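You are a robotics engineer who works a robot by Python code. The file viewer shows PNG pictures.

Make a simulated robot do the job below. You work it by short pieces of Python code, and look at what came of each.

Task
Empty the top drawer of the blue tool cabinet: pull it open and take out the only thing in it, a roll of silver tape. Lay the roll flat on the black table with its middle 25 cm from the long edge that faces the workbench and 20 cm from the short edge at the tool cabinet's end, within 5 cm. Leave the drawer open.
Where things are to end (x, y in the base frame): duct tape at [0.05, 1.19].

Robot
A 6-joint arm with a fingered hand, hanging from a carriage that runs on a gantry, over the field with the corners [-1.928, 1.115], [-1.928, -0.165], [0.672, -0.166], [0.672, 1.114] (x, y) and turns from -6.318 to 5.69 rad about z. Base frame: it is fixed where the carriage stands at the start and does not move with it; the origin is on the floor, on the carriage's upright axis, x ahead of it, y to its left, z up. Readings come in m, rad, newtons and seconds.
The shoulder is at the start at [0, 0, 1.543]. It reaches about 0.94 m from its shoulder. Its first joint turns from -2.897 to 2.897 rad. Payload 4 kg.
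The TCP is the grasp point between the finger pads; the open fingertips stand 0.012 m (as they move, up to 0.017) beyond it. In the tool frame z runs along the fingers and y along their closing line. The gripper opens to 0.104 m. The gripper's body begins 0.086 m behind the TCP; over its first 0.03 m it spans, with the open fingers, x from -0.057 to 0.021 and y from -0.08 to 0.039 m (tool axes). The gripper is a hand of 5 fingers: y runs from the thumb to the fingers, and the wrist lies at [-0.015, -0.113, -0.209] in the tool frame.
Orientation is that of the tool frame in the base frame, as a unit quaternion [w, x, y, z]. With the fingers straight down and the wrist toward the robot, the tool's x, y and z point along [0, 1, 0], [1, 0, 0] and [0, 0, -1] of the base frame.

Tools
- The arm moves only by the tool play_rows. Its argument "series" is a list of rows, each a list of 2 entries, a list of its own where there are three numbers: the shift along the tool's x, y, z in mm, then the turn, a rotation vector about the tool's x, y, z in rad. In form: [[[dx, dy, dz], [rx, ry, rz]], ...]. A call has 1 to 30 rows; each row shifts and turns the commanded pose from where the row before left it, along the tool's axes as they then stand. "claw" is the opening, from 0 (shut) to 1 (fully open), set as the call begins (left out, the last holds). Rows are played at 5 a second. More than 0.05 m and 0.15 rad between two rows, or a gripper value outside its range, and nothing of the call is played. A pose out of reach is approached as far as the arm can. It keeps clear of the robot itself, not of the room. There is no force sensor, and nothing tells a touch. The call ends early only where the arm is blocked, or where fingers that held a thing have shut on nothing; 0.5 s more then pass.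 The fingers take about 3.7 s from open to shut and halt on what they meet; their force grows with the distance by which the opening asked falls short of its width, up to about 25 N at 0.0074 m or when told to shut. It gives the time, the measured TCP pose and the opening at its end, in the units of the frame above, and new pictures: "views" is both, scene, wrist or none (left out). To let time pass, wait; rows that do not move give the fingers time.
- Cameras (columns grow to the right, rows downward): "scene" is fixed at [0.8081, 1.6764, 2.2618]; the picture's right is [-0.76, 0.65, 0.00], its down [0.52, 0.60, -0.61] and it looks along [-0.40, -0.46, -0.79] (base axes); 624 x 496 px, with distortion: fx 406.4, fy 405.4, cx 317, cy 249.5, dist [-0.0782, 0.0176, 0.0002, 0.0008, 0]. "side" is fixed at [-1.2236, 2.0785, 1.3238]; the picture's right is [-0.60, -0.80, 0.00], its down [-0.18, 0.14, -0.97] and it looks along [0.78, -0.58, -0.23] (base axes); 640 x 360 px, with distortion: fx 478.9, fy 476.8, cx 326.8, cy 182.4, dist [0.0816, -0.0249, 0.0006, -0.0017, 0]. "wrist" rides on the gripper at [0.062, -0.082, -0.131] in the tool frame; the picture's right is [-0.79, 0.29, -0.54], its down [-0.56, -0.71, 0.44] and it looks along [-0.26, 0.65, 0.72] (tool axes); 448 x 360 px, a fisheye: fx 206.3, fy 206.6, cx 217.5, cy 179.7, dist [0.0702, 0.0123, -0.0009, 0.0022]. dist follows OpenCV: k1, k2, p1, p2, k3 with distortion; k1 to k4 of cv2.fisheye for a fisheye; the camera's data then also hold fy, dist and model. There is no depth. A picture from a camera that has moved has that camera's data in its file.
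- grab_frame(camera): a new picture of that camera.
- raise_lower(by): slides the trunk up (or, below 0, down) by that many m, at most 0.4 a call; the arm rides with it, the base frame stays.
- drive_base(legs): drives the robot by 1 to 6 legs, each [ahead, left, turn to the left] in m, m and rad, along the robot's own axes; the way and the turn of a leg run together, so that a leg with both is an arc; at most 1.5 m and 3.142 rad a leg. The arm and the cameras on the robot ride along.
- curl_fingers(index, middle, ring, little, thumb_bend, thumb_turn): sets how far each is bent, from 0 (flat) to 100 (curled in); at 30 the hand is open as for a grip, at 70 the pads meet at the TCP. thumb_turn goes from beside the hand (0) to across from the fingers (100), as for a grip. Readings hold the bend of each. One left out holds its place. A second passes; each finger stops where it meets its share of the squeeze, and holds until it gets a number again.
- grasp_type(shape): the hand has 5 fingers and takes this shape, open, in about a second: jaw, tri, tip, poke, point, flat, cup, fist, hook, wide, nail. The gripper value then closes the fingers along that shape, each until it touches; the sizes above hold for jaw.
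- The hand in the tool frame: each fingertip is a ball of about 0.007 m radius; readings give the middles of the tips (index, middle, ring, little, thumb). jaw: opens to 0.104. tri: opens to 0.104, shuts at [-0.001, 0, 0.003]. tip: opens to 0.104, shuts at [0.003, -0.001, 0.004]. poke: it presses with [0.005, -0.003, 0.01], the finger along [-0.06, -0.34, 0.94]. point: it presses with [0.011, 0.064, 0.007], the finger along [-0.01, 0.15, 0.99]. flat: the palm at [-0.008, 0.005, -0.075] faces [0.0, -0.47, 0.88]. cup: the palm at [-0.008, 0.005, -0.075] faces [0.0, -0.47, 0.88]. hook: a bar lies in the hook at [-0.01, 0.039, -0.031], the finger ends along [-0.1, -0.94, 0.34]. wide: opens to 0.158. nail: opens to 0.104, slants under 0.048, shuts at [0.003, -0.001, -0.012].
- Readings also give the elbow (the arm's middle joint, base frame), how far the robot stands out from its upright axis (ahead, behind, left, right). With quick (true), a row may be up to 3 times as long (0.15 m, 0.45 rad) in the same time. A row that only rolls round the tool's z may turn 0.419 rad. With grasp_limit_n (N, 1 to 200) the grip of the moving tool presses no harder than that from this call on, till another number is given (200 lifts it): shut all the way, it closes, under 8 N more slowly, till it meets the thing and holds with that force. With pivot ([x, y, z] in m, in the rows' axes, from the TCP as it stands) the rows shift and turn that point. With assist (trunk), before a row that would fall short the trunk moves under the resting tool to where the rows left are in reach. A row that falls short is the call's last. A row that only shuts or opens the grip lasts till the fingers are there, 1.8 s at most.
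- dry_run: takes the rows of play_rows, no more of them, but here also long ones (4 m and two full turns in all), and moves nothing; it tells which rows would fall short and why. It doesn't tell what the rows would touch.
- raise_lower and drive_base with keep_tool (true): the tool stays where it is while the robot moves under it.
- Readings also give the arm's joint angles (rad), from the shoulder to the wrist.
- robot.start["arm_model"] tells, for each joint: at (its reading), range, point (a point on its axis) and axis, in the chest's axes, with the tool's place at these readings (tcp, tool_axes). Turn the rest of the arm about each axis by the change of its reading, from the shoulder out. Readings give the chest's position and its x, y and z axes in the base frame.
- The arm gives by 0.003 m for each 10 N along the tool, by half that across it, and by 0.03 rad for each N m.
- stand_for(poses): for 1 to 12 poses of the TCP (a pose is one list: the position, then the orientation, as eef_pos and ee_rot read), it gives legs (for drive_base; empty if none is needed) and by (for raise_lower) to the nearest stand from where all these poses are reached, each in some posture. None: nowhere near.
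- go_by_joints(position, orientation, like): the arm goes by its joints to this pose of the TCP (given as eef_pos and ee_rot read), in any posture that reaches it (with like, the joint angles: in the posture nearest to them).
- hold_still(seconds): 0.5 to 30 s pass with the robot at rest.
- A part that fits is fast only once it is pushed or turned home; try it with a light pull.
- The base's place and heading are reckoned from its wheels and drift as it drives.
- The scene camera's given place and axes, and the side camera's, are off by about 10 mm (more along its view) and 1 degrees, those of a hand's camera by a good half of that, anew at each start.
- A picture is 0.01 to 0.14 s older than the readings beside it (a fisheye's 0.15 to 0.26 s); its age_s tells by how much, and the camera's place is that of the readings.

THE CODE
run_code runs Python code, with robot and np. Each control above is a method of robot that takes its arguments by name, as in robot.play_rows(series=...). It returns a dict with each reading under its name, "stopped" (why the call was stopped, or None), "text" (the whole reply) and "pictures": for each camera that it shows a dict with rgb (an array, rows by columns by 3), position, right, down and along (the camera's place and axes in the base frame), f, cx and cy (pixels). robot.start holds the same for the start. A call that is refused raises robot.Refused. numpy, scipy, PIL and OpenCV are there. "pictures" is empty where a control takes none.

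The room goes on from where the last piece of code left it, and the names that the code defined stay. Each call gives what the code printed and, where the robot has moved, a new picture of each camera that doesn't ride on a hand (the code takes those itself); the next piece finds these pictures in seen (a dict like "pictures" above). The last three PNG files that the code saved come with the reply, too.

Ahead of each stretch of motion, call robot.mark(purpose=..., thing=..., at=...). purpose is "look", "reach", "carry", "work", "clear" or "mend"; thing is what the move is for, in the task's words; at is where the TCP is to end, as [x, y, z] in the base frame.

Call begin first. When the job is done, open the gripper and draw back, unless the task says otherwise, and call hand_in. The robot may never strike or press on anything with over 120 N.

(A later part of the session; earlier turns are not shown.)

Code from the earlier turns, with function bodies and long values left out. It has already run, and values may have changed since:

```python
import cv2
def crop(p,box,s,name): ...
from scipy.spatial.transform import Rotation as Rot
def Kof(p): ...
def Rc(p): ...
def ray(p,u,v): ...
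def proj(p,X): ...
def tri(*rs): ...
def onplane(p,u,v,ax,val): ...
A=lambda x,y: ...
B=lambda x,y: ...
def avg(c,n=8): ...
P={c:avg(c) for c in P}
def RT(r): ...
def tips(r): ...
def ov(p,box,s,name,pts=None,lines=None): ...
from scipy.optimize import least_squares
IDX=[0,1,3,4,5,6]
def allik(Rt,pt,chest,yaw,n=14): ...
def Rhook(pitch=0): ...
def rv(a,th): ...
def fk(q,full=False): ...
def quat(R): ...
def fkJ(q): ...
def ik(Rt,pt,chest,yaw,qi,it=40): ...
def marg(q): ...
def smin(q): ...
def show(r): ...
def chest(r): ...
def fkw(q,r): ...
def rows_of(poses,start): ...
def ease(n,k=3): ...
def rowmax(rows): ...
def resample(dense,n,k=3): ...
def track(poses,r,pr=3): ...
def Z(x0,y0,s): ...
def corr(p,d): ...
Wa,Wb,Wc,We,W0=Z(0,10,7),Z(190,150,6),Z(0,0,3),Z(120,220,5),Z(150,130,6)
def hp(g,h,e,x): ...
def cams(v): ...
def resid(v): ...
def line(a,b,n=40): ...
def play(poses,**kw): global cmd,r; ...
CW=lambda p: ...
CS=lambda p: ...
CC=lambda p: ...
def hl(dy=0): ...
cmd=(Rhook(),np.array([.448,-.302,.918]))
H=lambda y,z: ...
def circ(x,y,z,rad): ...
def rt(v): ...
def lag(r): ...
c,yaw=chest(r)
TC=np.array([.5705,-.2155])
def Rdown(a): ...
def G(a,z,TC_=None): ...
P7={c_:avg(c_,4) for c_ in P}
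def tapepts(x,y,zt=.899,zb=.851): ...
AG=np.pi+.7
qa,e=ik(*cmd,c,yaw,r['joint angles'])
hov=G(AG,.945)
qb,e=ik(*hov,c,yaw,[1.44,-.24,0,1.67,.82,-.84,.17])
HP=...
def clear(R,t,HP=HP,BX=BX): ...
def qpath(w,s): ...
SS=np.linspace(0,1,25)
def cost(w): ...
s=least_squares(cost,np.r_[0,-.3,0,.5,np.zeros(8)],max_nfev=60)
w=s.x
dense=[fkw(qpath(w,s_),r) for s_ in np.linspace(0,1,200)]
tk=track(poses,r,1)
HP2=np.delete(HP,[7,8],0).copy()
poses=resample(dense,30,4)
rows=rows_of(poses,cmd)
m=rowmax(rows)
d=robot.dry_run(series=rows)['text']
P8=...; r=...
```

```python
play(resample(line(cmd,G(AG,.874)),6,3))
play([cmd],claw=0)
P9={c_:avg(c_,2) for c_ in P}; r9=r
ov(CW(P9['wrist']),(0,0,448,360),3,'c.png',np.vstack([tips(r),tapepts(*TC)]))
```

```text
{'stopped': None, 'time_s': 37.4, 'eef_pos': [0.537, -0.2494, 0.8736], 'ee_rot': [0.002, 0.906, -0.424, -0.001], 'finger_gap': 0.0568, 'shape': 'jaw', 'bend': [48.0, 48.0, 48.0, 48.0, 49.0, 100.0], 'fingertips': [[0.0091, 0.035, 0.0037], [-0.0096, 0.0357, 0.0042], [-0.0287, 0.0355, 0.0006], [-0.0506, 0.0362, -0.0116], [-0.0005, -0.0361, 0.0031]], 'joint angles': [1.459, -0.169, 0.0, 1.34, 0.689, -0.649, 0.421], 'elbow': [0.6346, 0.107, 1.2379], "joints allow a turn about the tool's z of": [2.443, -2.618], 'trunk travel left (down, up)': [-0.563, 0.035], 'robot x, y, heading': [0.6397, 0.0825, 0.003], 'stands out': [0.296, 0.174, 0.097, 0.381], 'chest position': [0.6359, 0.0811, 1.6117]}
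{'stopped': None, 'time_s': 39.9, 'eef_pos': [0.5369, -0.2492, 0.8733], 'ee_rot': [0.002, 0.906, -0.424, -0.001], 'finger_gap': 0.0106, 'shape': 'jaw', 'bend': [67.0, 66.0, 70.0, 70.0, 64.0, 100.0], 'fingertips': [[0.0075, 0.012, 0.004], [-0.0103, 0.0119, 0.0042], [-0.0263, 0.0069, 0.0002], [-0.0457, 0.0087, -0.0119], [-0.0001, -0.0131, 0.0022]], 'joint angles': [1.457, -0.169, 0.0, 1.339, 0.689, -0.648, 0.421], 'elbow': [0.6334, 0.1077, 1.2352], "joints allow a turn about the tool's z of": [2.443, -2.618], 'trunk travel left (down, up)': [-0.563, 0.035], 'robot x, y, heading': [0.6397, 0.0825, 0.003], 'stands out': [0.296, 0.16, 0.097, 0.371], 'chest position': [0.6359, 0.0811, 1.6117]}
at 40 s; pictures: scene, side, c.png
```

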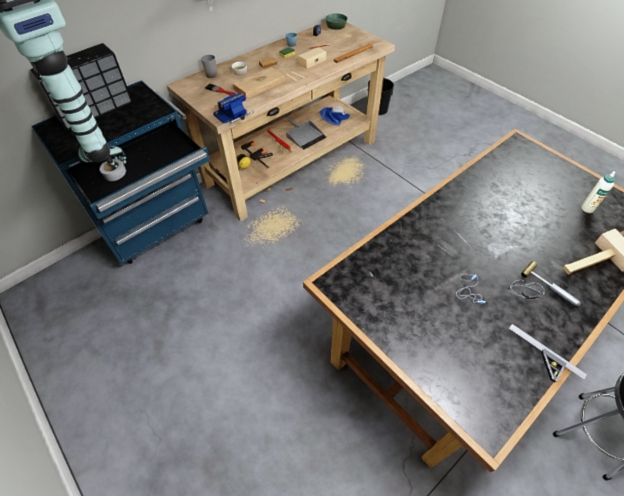

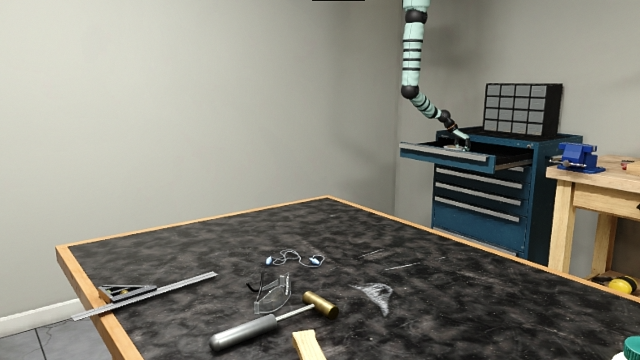

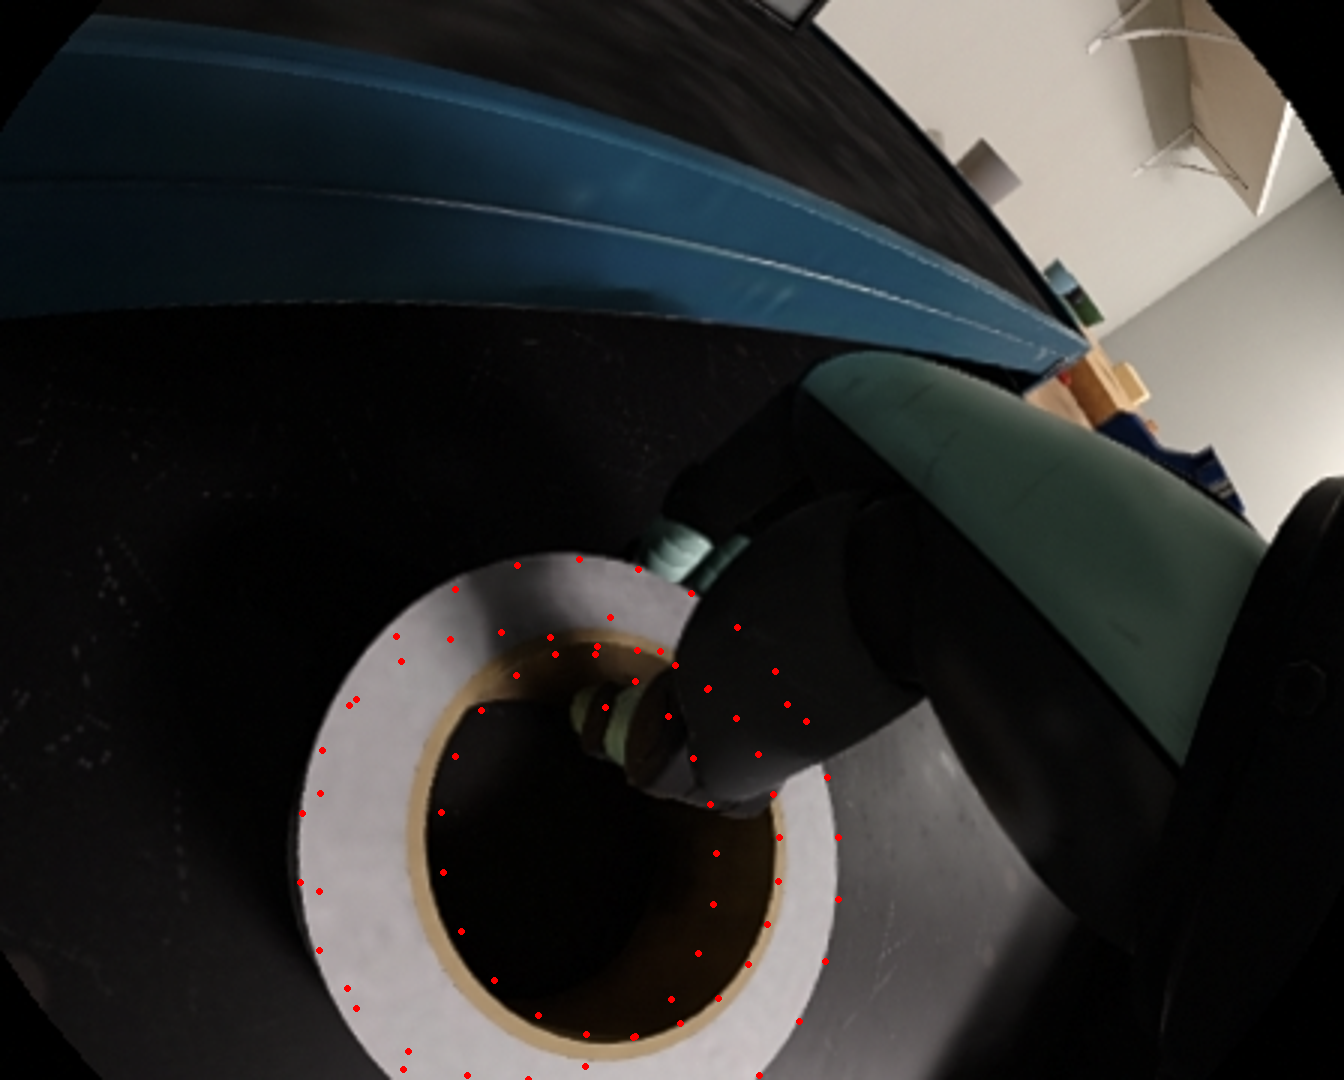

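```python
robot.mark(purpose='carry',thing='roll of silver tape',at=[0.05,1.235,0.87])
up=G(AG,.92,TC+[0,.004])
play(resample(line(cmd,up),5,3))
P10={c_:avg(c_,2) for c_ in P}; r10=r
dd=np.array(r['eef_pos'])-r9['eef_pos']
ov(CW(P10['wrist']),(0,0,448,360),3,'c.png',np.vstack([tips(r),tapepts(*TC)+dd]))
ov(CS(P10['side']),(420,100,500,170),12,'b.png',(tapepts(*TC)+dd)[::3])
```

```text
{'stopped': None, 'time_s': 41.4, 'eef_pos': [0.535, -0.2457, 0.9201], 'ee_rot': [0.001, 0.906, -0.424, 0.0], 'finger_gap': 0.01, 'shape': 'jaw', 'bend': [67.0, 67.0, 70.0, 70.0, 64.0, 100.0], 'fingertips': [[0.0075, 0.012, 0.004], [-0.0103, 0.0119, 0.0042], [-0.0259, 0.0061, -0.0001], [-0.0448, 0.0072, -0.0117], [0.001, -0.0144, 0.0034]], 'joint angles': [1.431, -0.222, 0.0, 1.548, 0.801, -0.771, 0.29], 'elbow': [0.6266, 0.1266, 1.2414], "joints allow a turn about the tool's z of": [0.698, -2.094], 'trunk travel left (down, up)': [-0.563, 0.035], 'robot x, y, heading': [0.6397, 0.0825, 0.003], 'stands out': [0.296, 0.16, 0.112, 0.368], 'chest position': [0.636, 0.0811, 1.6117]}
at 41 s; pictures: scene, side, c.png, b.png
```

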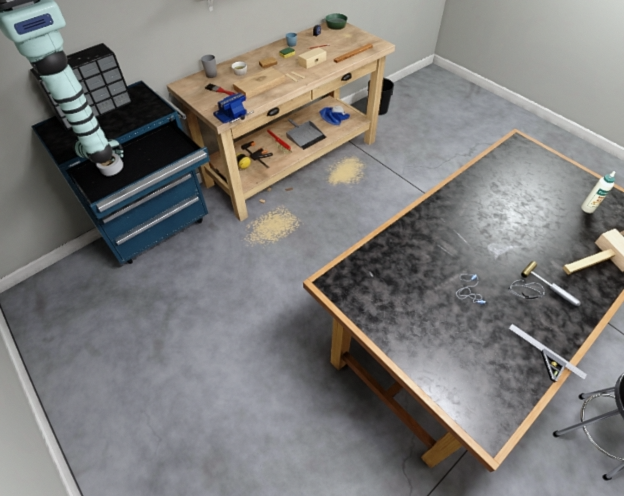

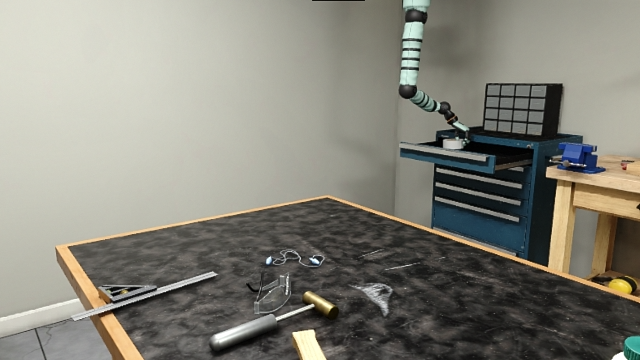

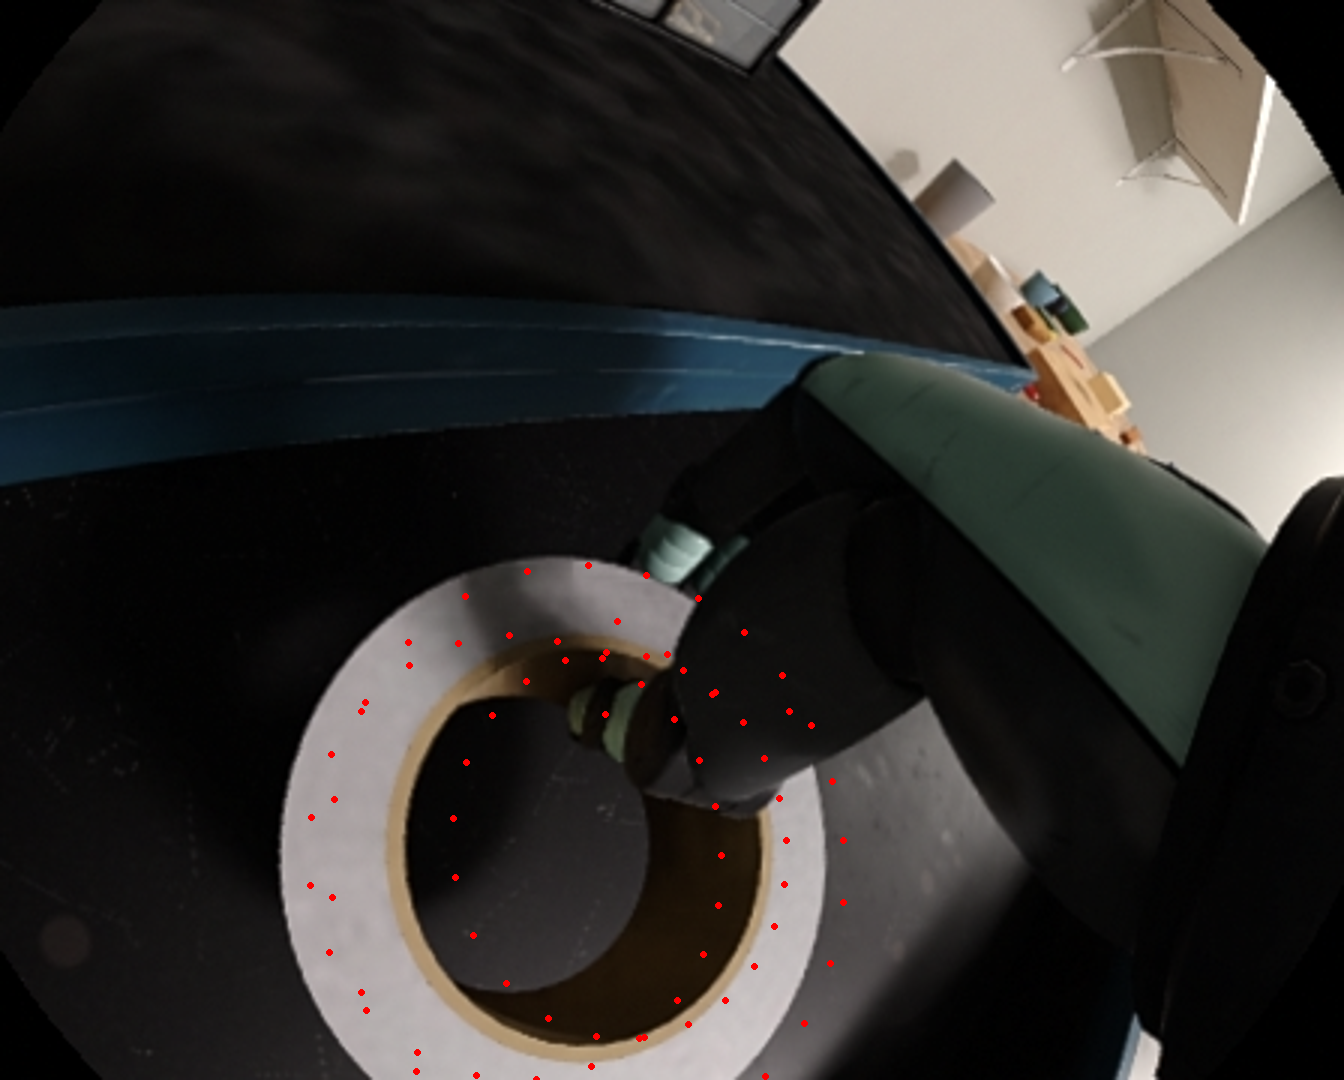

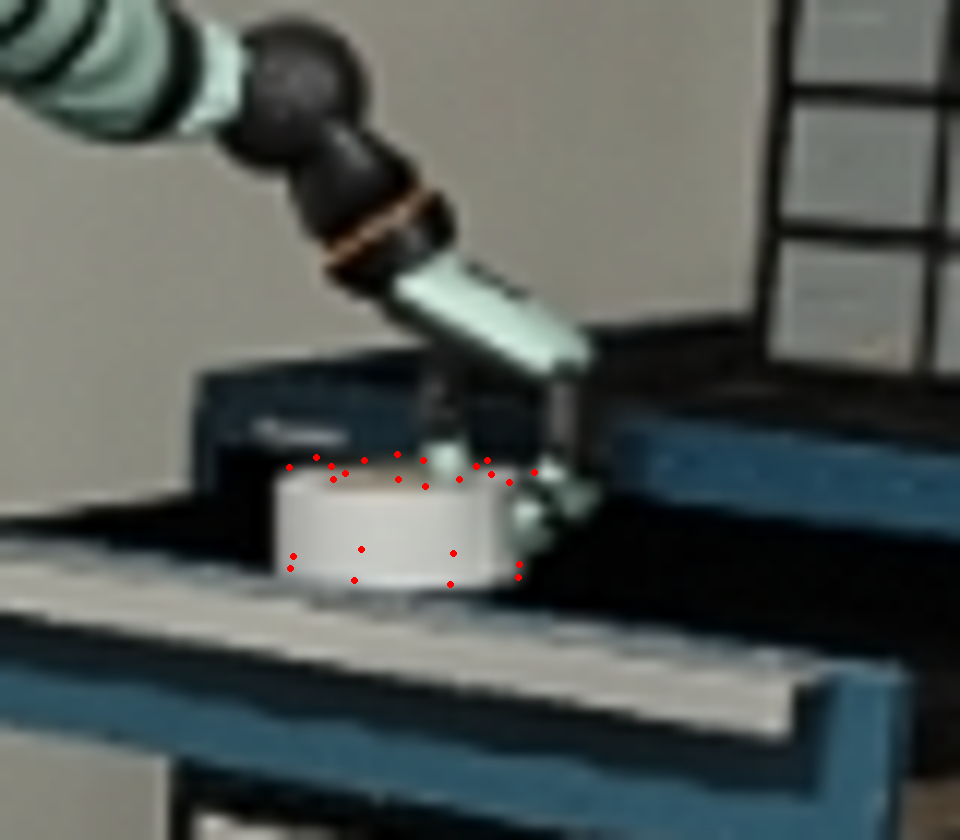

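```python
c,yaw=chest(r)
def swing(p,ang,z):
    Rz=rv([0,0,1],ang);t=Rz@(p[1]-c)+c;t[2]=z;return Rz@p[0],t
dense=[swing(cmd,-1.15*s**1.5,.92+.08*(1-(1-s)**3)) for s in np.linspace(0,1,100)]
poses=resample(dense,15,3)
TPt=np.array([[.058*np.cos(a),-.048+.058*np.sin(a),z,.002] for a in np.linspace(0,6.28,16) for z in(-.025,.03)])
HP3=np.vstack([HP2,TPt]);HP3[:4,1]=.025
cl=np.array([clear(*p,HP3) for p in poses]);print(cl.min(0))
rows=rows_of(poses,cmd);m=rowmax(rows);tk=track(poses,r);d=robot.dry_run(series=rows)['text'];print(m,tk,d)
if m[0]<50 and m[1]<.15 and d.startswith('every') and cl[:,[0,2]].min()>.02:
    play(poses)
    P11={c_:avg(c_,2) for c_ in P}; r11=r
    ov(CW(P11['wrist']),(0,0,448,360),2,'c.png')
    crop(P11['scene'],(290,260,350,310),14,'a.png');crop(P11['side'],(295,180,365,220),14,'b.png')
```

```text
[0.0359 0.003  0.0325 0.2788]
0 [ 0.533 -0.244  0.93 ] [ 1.44 -0.23  0.    1.59  0.82 -0.8   0.25] 0.0 0.05 0.083
3 [ 0.469 -0.217  0.976] [ 1.61 -0.24  0.    1.76  0.99 -0.9   0.07] 0.0 0.08 0.071
6 [ 0.394 -0.16   0.994] [ 1.87 -0.23  0.    1.81  1.08 -0.93 -0.02] 0.0 0.09 0.066
9 [ 0.336 -0.083  0.999] [ 2.15 -0.23  0.    1.83  1.11 -0.94 -0.05] 0.0 0.09 0.064
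12 [0.303 0.007 1.   ] [ 2.43 -0.23  0.    1.83  1.11 -0.94 -0.05] 0.0 0.09 0.064
14 [0.297 0.039 1.   ] [ 2.52 -0.23  0.    1.83  1.11 -0.94 -0.05] 0.0002 0.03 0.064
(np.float64(32.078444476002886), np.float64(0.09398)) (np.float64(0.0001755601890358716), np.float64(0.09387948868307738), np.float64(0.3386645617936428), np.float64(0.06395339468385614)) every row is in reach
fingertips at the last pose, as now bent (base frame): [[0.284, 0.038, 0.996], [0.292, 0.054, 0.996], [0.304, 0.065, 1.0], [0.312, 0.083, 1.012], [0.311, 0.032, 0.997]]
{'stopped': None, 'time_s': 44.8, 'eef_pos': [0.2983, 0.0411, 0.9995], 'ee_rot': [-0.002, -0.53, 0.848, -0.001], 'finger_gap': 0.0091, 'shape': 'jaw', 'bend': [67.0, 67.0, 70.0, 70.0, 64.0, 100.0], 'fingertips': [[0.0061, 0.0117, 0.003], [-0.0103, 0.0119, 0.0042], [-0.0259, 0.0061, -0.0001], [-0.0448, 0.0072, -0.0117], [0.001, -0.0144, 0.0034]], 'joint angles': [2.529, -0.237, 0.0, 1.834, 1.096, -0.935, -0.031], 'elbow': [0.6796, 0.1098, 1.2374], "joints allow a turn about the tool's z of": [0.175, -0.349], 'trunk travel left (down, up)': [-0.563, 0.035], 'robot x, y, heading': [0.6397, 0.0825, 0.003], 'stands out': [0.296, 0.383, 0.099, 0.164], 'chest position': [0.636, 0.081, 1.6117]}
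at 45 s; pictures: scene, side, c.png, a.png, b.png
```

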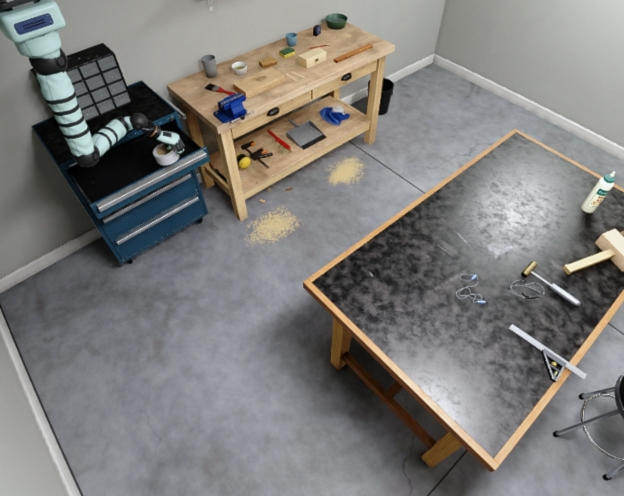

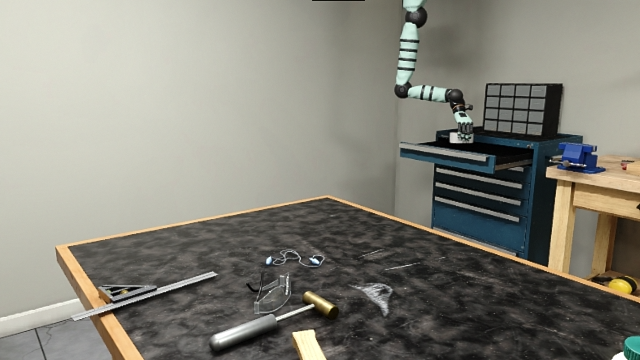

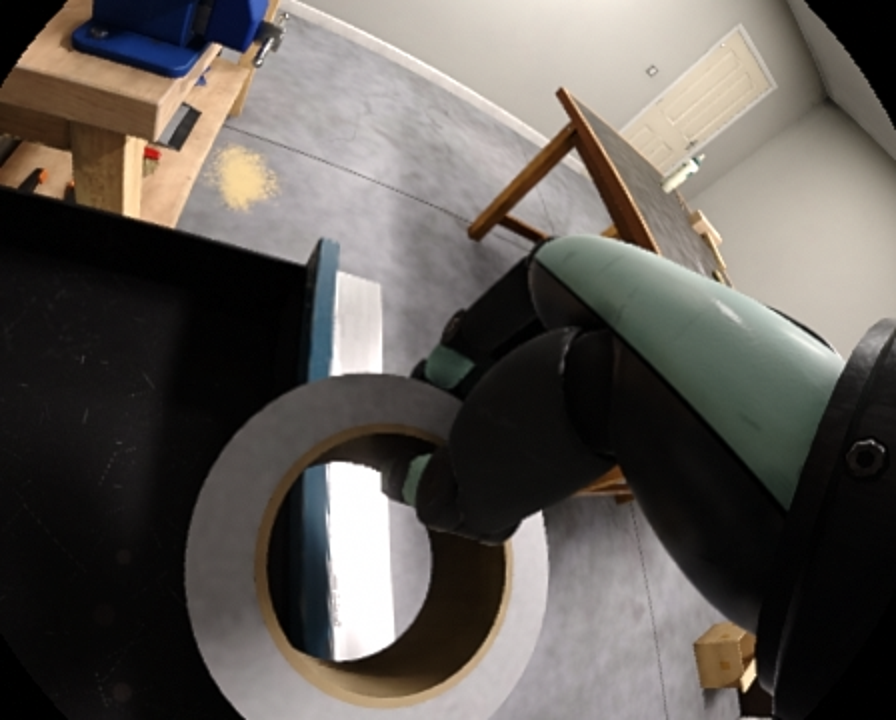

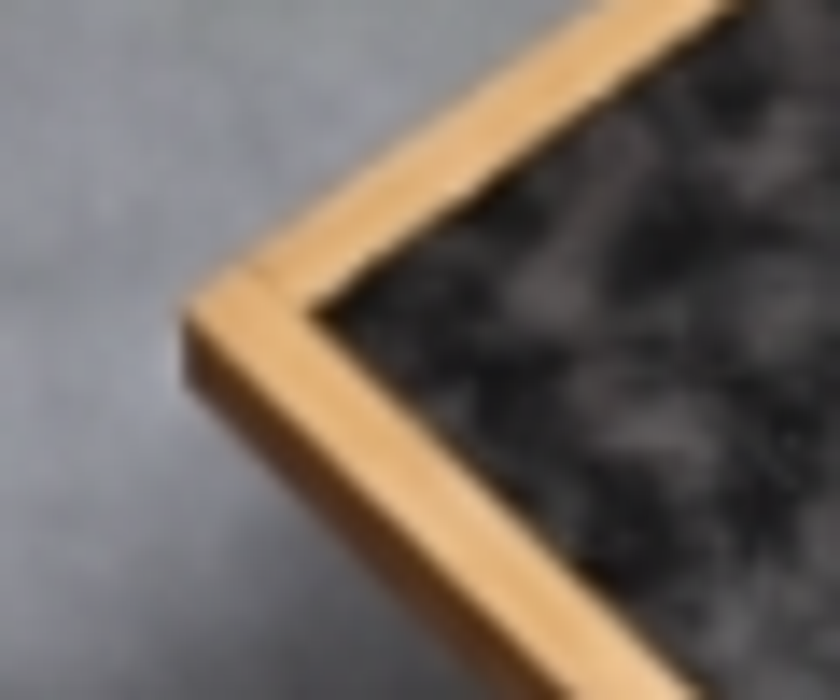

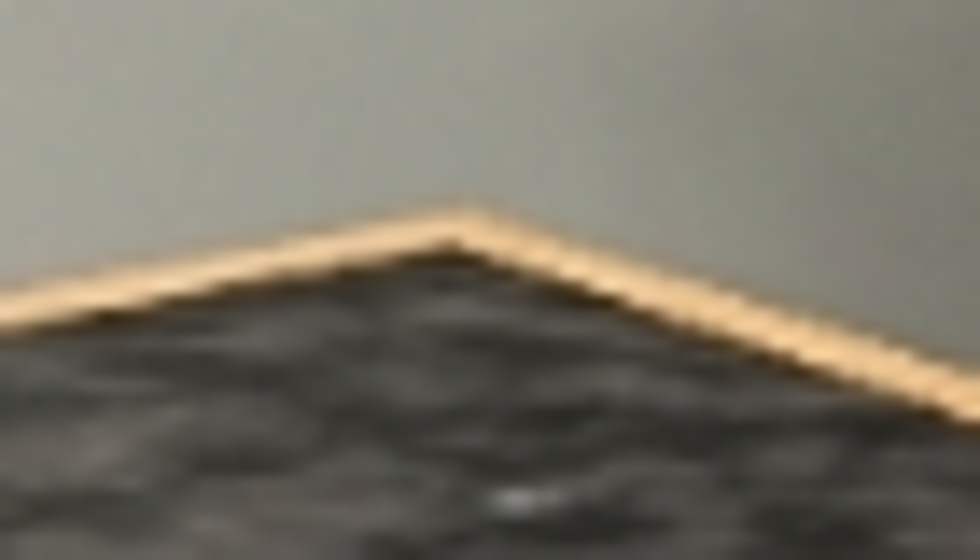

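```python
c,yaw=chest(r);R,t=RT(r)
rel=R@[0,-.047,0]+t-c;tht=-.6
goal=np.array([.05,1.19,0])-rv([0,0,1],tht)@rel
dch=(rv([0,0,1],-yaw)@(goal-c))[:2]
Vm=np.array([[np.sin(tht),-(1-np.cos(tht))],[1-np.cos(tht),np.sin(tht)]])/tht
leg=np.linalg.solve(Vm,dch);print(goal,dch,leg)
loc=(rv([0,0,1],-yaw)@cmd[0],rv([0,0,1],-yaw)@(cmd[1]-c))
r=robot.drive_base(legs=[[float(leg[0]),float(leg[1]),tht]]);show(r);print(r['text'][-300:])
c,yaw=chest(r);cmd=(rv([0,0,1],yaw)@loc[0],rv([0,0,1],yaw)@loc[1]+c);print(cmd)
P12={c_:avg(c_,2) for c_ in P}; r12=r
R,t=RT(r);print('roll',R@[0,-.047,0]+t)
TL=[((.25,.94,.845),(.25,1.9,.845)),((.25,.94,.845),(-1.4,.94,.845))]
ov(CW(P12['wrist']),(0,0,448,360),3,'c.png',None,TL)
ov(CC(P12['scene']),(280,120,624,480),3,'a.png',tips(r),TL)
ov(CS(P12['side']),(200,120,460,300),5,'b.png',tips(r),TL)
```

```text
[0.328  1.0731 0.6122] [-0.3049  0.9931] [-0.5936  0.8716]
{'stopped': None, 'time_s': 50.2, 'eef_pos': [0.0269, 1.2322, 0.9988], 'ee_rot': [-0.002, -0.253, 0.968, 0.0], 'finger_gap': 0.0085, 'shape': 'jaw', 'bend': [67.0, 66.0, 70.0, 70.0, 64.0, 100.0], 'fingertips': [[0.0061, 0.0117, 0.003], [-0.0103, 0.0119, 0.0042], [-0.0259, 0.0061, -0.0001], [-0.0448, 0.0072, -0.0117], [0.0001, -0.0153, 0.0031]], 'joint angles': [2.525, -0.237, 0.0, 1.834, 1.1, -0.935, -0.033], 'elbow': [0.3765, 1.0749, 1.2368], 'trunk travel left (down, up)': [-0.563, 0.035], 'robot x, y, heading': [0.3245, 1.0755, -0.6], 'stands out': [0.296, 0.382, 0.099, 0.164], 'chest position': [0.3269, 1.0759, 1.6128]}
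, -0.033]
elbow: [0.3765, 1.0749, 1.2368]
trunk travel left (down, up): [-0.563, 0.035]
robot x, y, heading: [0.3245, 1.0755, -0.6]
stands out: [0.296, 0.382, 0.099, 0.164]
chest position: [0.3269, 1.0759, 1.6128]
chest axes: [[0.8242, -0.5663, 0.0001], [0.5663, 0.8242, -0.0001], [0.0, 0.0001, 1.0]]
(array([[-0.87  , -0.4931,  0.    ],
       [-0.4931,  0.87  ,  0.    ],
       [ 0.    ,  0.    , -1.    ]]), array([0.0242, 1.2338, 1.0011]))
roll [0.0499 1.1912 0.9988]
at 50 s; pictures: scene, side, c.png, a.png, b.png
```

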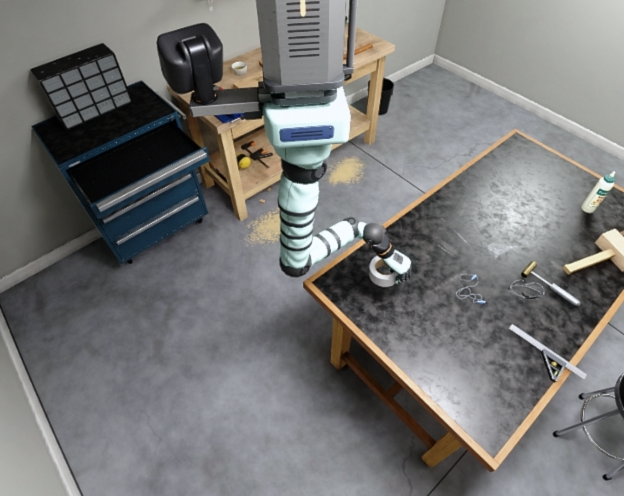

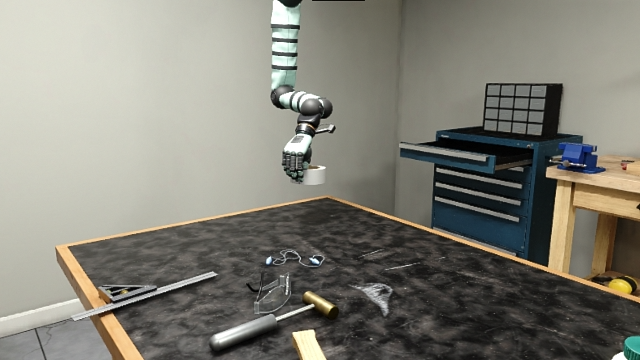

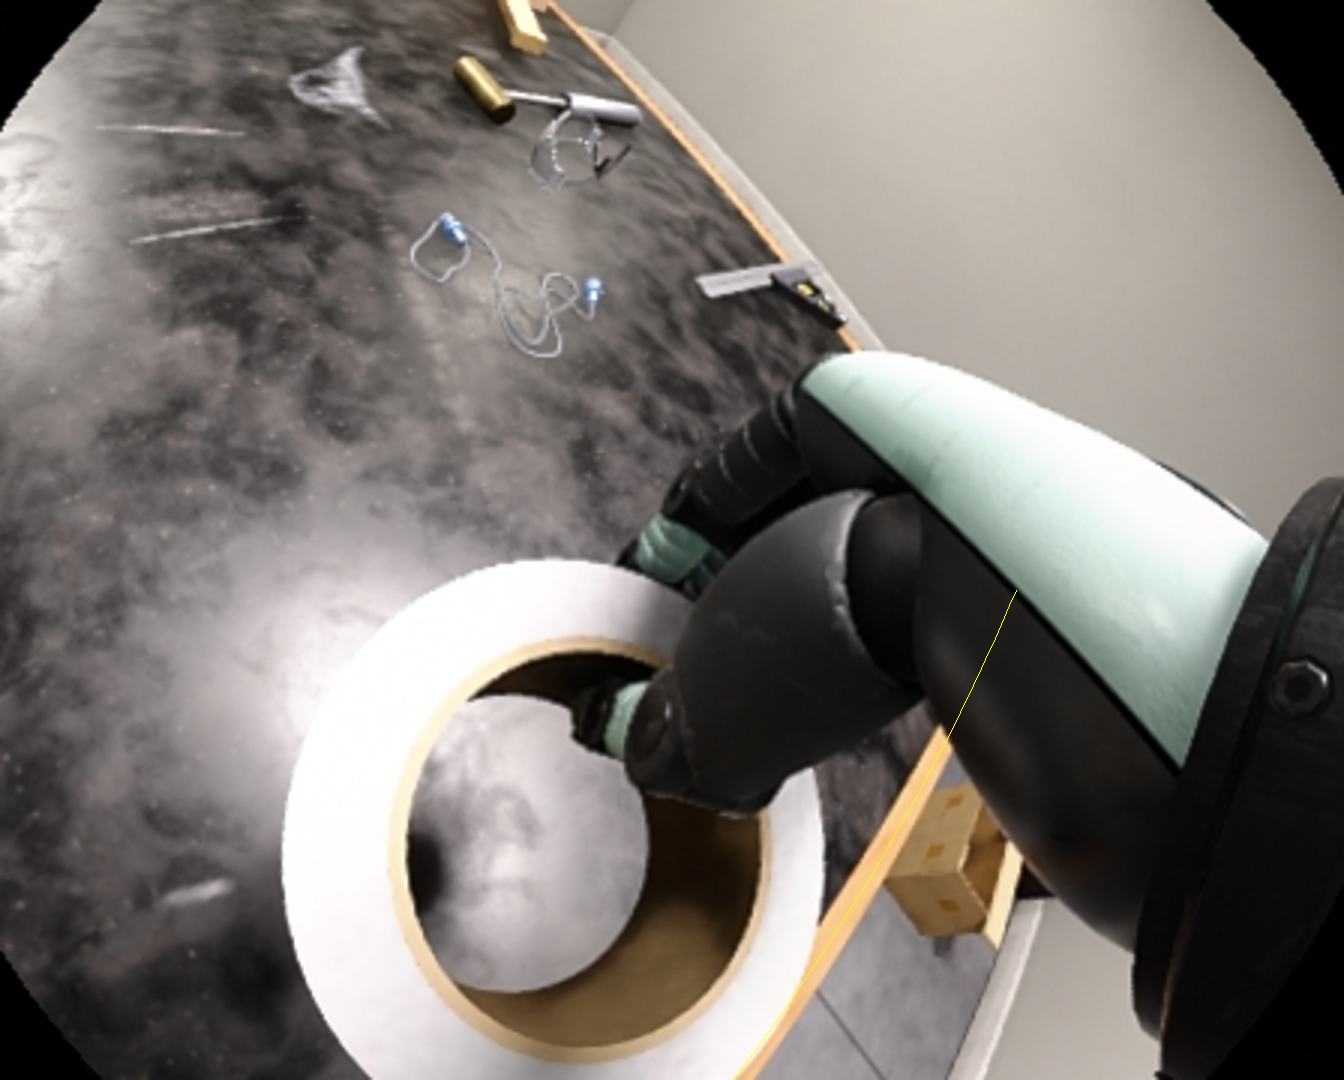

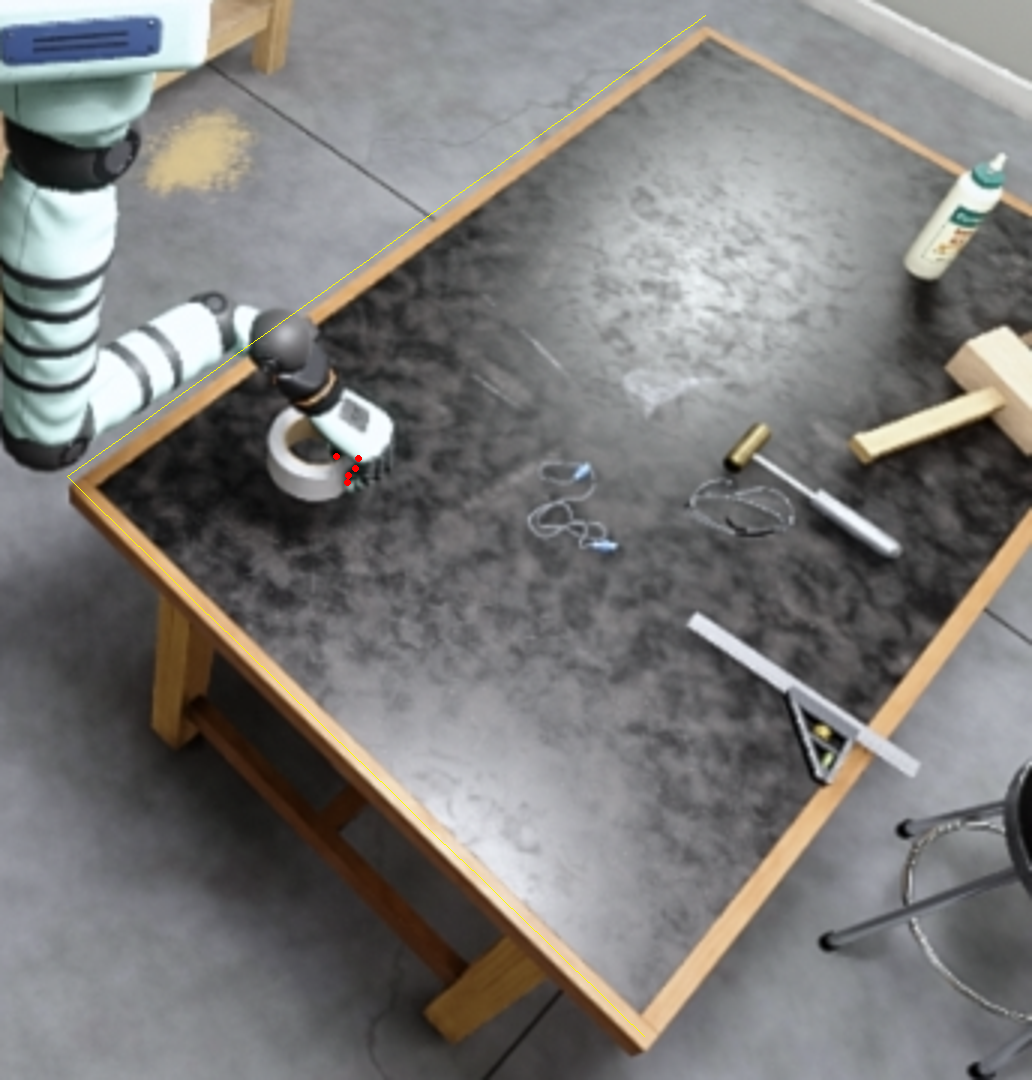

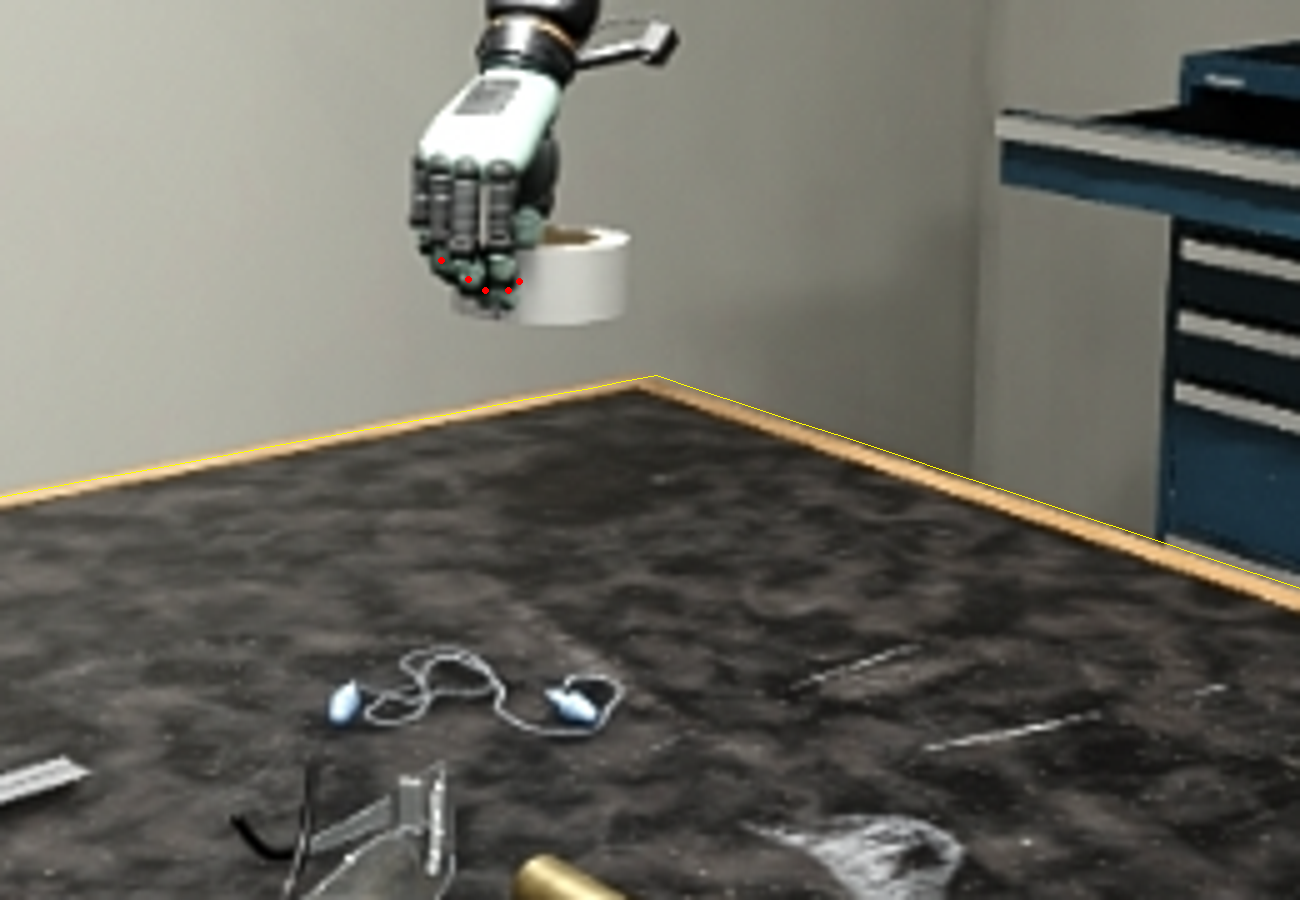

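```python
def ring(v,dz,rad):
    Rr=Rot.from_rotvec([v[3],v[4],0]).as_matrix();return circ(0,0,dz,rad)@Rr.T+v[:3]
def cres(p,v,obs,ro,ri,h):
    out=[]
    for k,ps in obs.items():
        cc=proj(p,ring(v,-h if k=='ib' else 0,ro if k=='ot' else ri))
        for a in ps:
            a=np.array(Wc(*a));i=np.argmin(((cc[:-1]-a)**2).sum(1));tg=cc[i+1]-cc[i];tg/=np.linalg.norm(tg);e=a-cc[i];out.append(tg[0]*e[1]-tg[1]*e[0])
    return out
o8={'ot':[(287,850),(480,654),(672,875),(480,1060),(350,708),(600,699),(345,1000),(620,1000)],'it':[(367,855),(495,985),(400,942),(560,965)],'ib':[(450,747),(500,757)]}
o12={'ot':[(283,860),(555,558),(823,880),(400,614),(320,720),(310,990),(375,1075),(790,1020)],'it':[(408,860),(585,650),(762,860),(585,1046),(440,742),(720,983),(500,1020)],'ib':[(520,695),(649,850),(510,991),(610,945)]}
w8,w12=CW(P8['wrist']),CW(P12['wrist'])
f=lambda v:cres(w8,np.r_[v[5:8],0,0],o8,*v[8:])+cres(w12,v[:5],o12,*v[8:])+[(v[7]-.899)/.001,(v[10]-.048)/.002]
s=least_squares(f,[.05,1.19,1.022,0,0,.5705,-.2155,.899,.058,.038,.048],x_scale=.01);print(s.x,np.round(s.fun,1));RV=s.x
s12,d12=CC(P12['scene']),CS(P12['side']);Za,Zb=Z(280,120,3),Z(200,120,5)
for n,a,b,c_ in [('plug1',(453,229),(582,471),(573,705)),('plug2',(593,292),(604,546),(345,704)),('ruler',(703,288),(693,620),(78,765)),('scratch',(98,128),(525,333),(1100,715))]:
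    print(n,tri(ray(w12,*Wc(*a)),ray(s12,*Za(*b)),ray(d12,*Zb(*c_))))
```

```text
[ 0.0518  1.1892  1.0221  0.0462  0.036   0.5705 -0.2157  0.899   0.0586
  0.0384  0.0487] [ 0.4 -0.1 -0.1  0.1 -0.5  0.2  0.1  0.2 -0.1 -0.2  0.2 -0.4 -0.5  0.8
  0.6  0.1 -1.   0.  -1.1  0.7 -1.2  1.9  0.9  0.2 -0.7 -0.1 -0.3  0.5
 -0.2  0.3 -0.2 -0.1 -0.5  0.   0.4]
plug1 (array([-0.2969,  1.4118,  0.8536]), [np.float64(0.0027726410148552687), np.float64(0.0032836930061740568), np.float64(0.0020962966220341318)])
plug2 (array([-0.2209,  1.5039,  0.8521]), [np.float64(0.0012807931046353953), np.float64(0.00416383921444854), np.float64(0.003211479017942945)])
ruler (array([-0.2149,  1.6477,  0.8547]), [np.float64(0.0013237105018307097), np.float64(0.0053422181303117485), np.float64(0.004508240488044243)])
scratch (array([-0.4523,  1.1929,  0.8444]), [np.float64(0.005696950416342405), np.float64(0.008942359028693544), np.float64(0.0047288739238925395)])
at 50 s; pictures: none, as the robot has not moved
```

```python
R,t=RT(r12);Rr=Rot.from_rotvec([RV[3],RV[4],0]).as_matrix()
bot=R.T@(RV[:3]+Rr@[0,0,-.0487]-t);print(bot)
Rp=Rr.T@R
PL=lambda z:(Rp,np.array([.05,1.192,z])-Rp@bot)
poses=resample(line(cmd,PL(.872)),7,3);print(track(poses,r,0))
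play(poses)
P13={c_:avg(c_,2) for c_ in P}; r13=r
w13=CW(P13['wrist'])
def ortho(p,z,xs,ys):
    X,Y=np.meshgrid(xs,ys);uv=proj(p,np.c_[X.ravel(),Y.ravel(),np.full(X.size,z)]).astype(np.float32)
    g=cv2.cvtColor(p['rgb'],cv2.COLOR_RGB2GRAY).astype(np.float32)
    im=cv2.remap(g,uv[:,0].reshape(X.shape),uv[:,1].reshape(X.shape),cv2.INTER_LINEAR);return cv2.GaussianBlur(im,(0,0),1)-cv2.GaussianBlur(im,(0,0),6)
for xs,ys in [(np.arange(-.22,-.08,.0015),np.arange(1.15,1.33,.0015)),(np.arange(-.36,-.2,.0015),np.arange(1.15,1.35,.0015))]:
    zs=np.arange(.825,.865,.001);sc=[np.corrcoef(ortho(w12,z,xs,ys).ravel(),ortho(w13,z,xs,ys).ravel())[0,1] for z in zs];print(zs[np.argmax(sc)],max(sc))
ov(w13,(0,0,448,360),3,'c.png')
ov(CS(P13['side']),(255,150,355,240),10,'b.png',tips(r))
```

```text
[-0.0004 -0.0469  0.0253]
(np.float64(0.00016210497621754812), np.float64(0.09470707062538342), np.float64(0.21302041758130885), np.float64(0.06542272381995835))
{'stopped': None, 'time_s': 52.1, 'eef_pos': [0.0268, 1.2324, 0.8923], 'ee_rot': [0.007, -0.254, 0.967, -0.028], 'finger_gap': 0.0091, 'shape': 'jaw', 'bend': [67.0, 67.0, 71.0, 70.0, 63.0, 100.0], 'fingertips': [[0.0054, 0.0106, 0.0043], [-0.0102, 0.0112, 0.0043], [-0.0259, 0.0061, -0.0001], [-0.0448, 0.0072, -0.0117], [0.0001, -0.0153, 0.0031]], 'joint angles': [2.658, -0.197, 0.0, 1.461, 0.672, -0.768, 0.347], 'elbow': [0.362, 1.0704, 1.2352], "joints allow a turn about the tool's z of": [2.269, -0.175], 'trunk travel left (down, up)': [-0.563, 0.035], 'robot x, y, heading': [0.3244, 1.0756, -0.6], 'stands out': [0.296, 0.383, 0.096, 0.154], 'chest position': [0.3269, 1.0761, 1.6128]}
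0.851 0.7500113777909047
0.853 0.6716708019626527
at 52 s; pictures: scene, side, c.png, b.png
```

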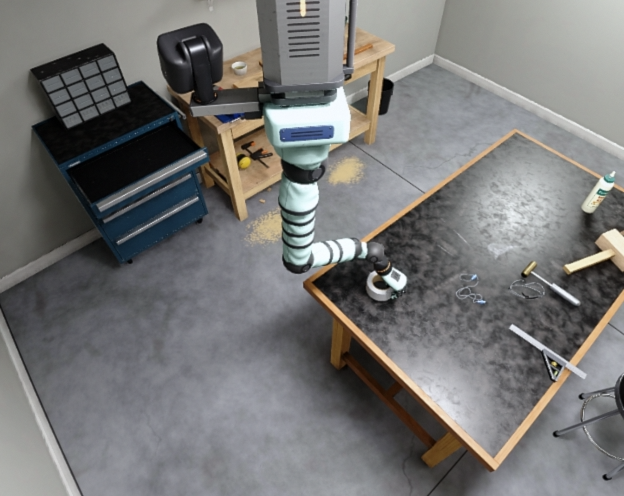

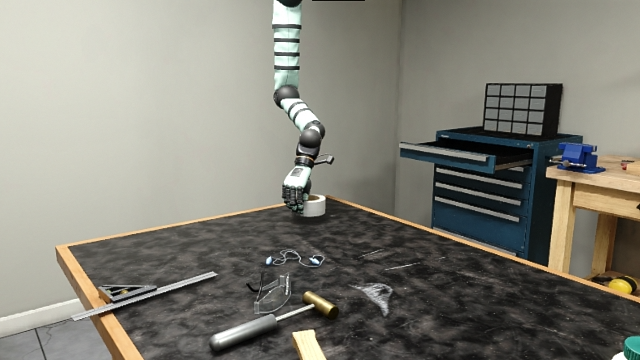

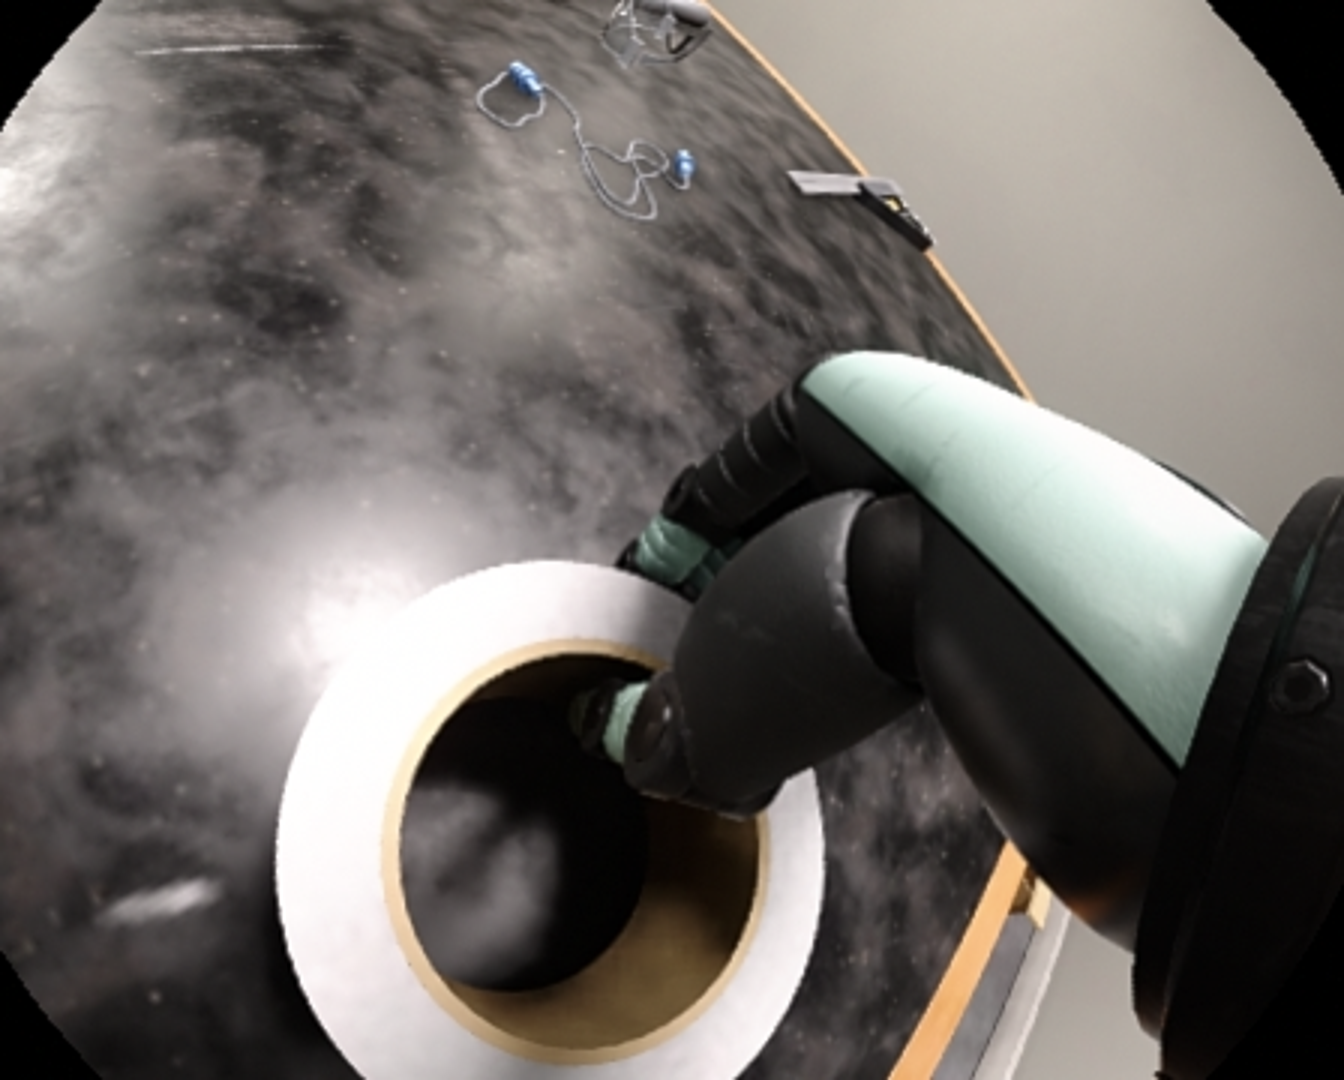

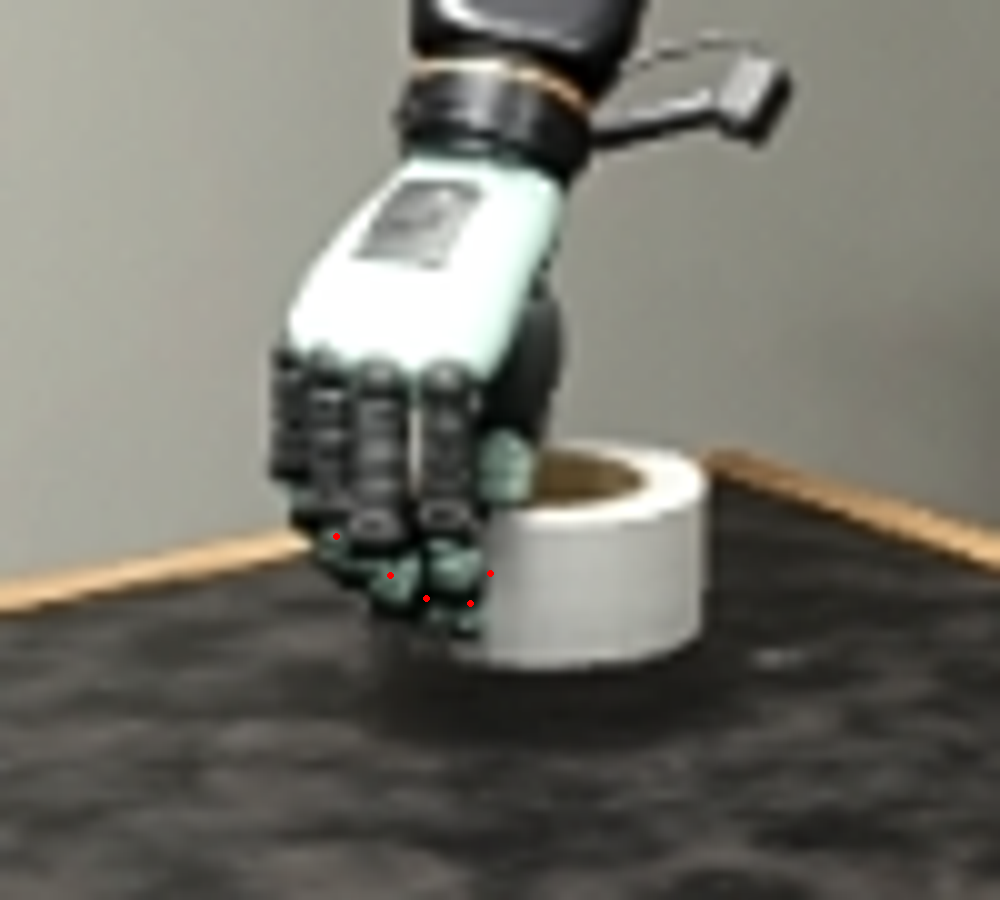

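```python
play([PL(z) for z in (.865,.858,.8535,.8505)]);print(cmd[1])
P14={c_:avg(c_,2) for c_ in P}; r14=r
ov(CW(P14['wrist']),(0,0,448,360),3,'c.png')
ov(CS(P14['side']),(255,150,355,240),10,'b.png',tips(r))
```

```text
{'stopped': None, 'time_s': 53.1, 'eef_pos': [0.0265, 1.235, 0.8722], 'ee_rot': [0.007, -0.254, 0.967, -0.028], 'finger_gap': 0.0091, 'shape': 'jaw', 'bend': [67.0, 67.0, 71.0, 70.0, 63.0, 100.0], 'fingertips': [[0.0054, 0.0106, 0.0043], [-0.0102, 0.0112, 0.0043], [-0.0259, 0.0061, -0.0001], [-0.0448, 0.0072, -0.0117], [0.0001, -0.0153, 0.0031]], 'joint angles': [2.672, -0.175, 0.0, 1.37, 0.623, -0.709, 0.398], 'elbow': [0.3537, 1.0732, 1.2342], "joints allow a turn about the tool's z of": [1.745, -0.175], 'trunk travel left (down, up)': [-0.563, 0.035], 'robot x, y, heading': [0.3244, 1.0756, -0.6], 'stands out': [0.296, 0.384, 0.095, 0.154], 'chest position': [0.3268, 1.0761, 1.6128]}
[0.026  1.2338 0.8731]
at 53 s; pictures: scene, side, c.png, b.png
```

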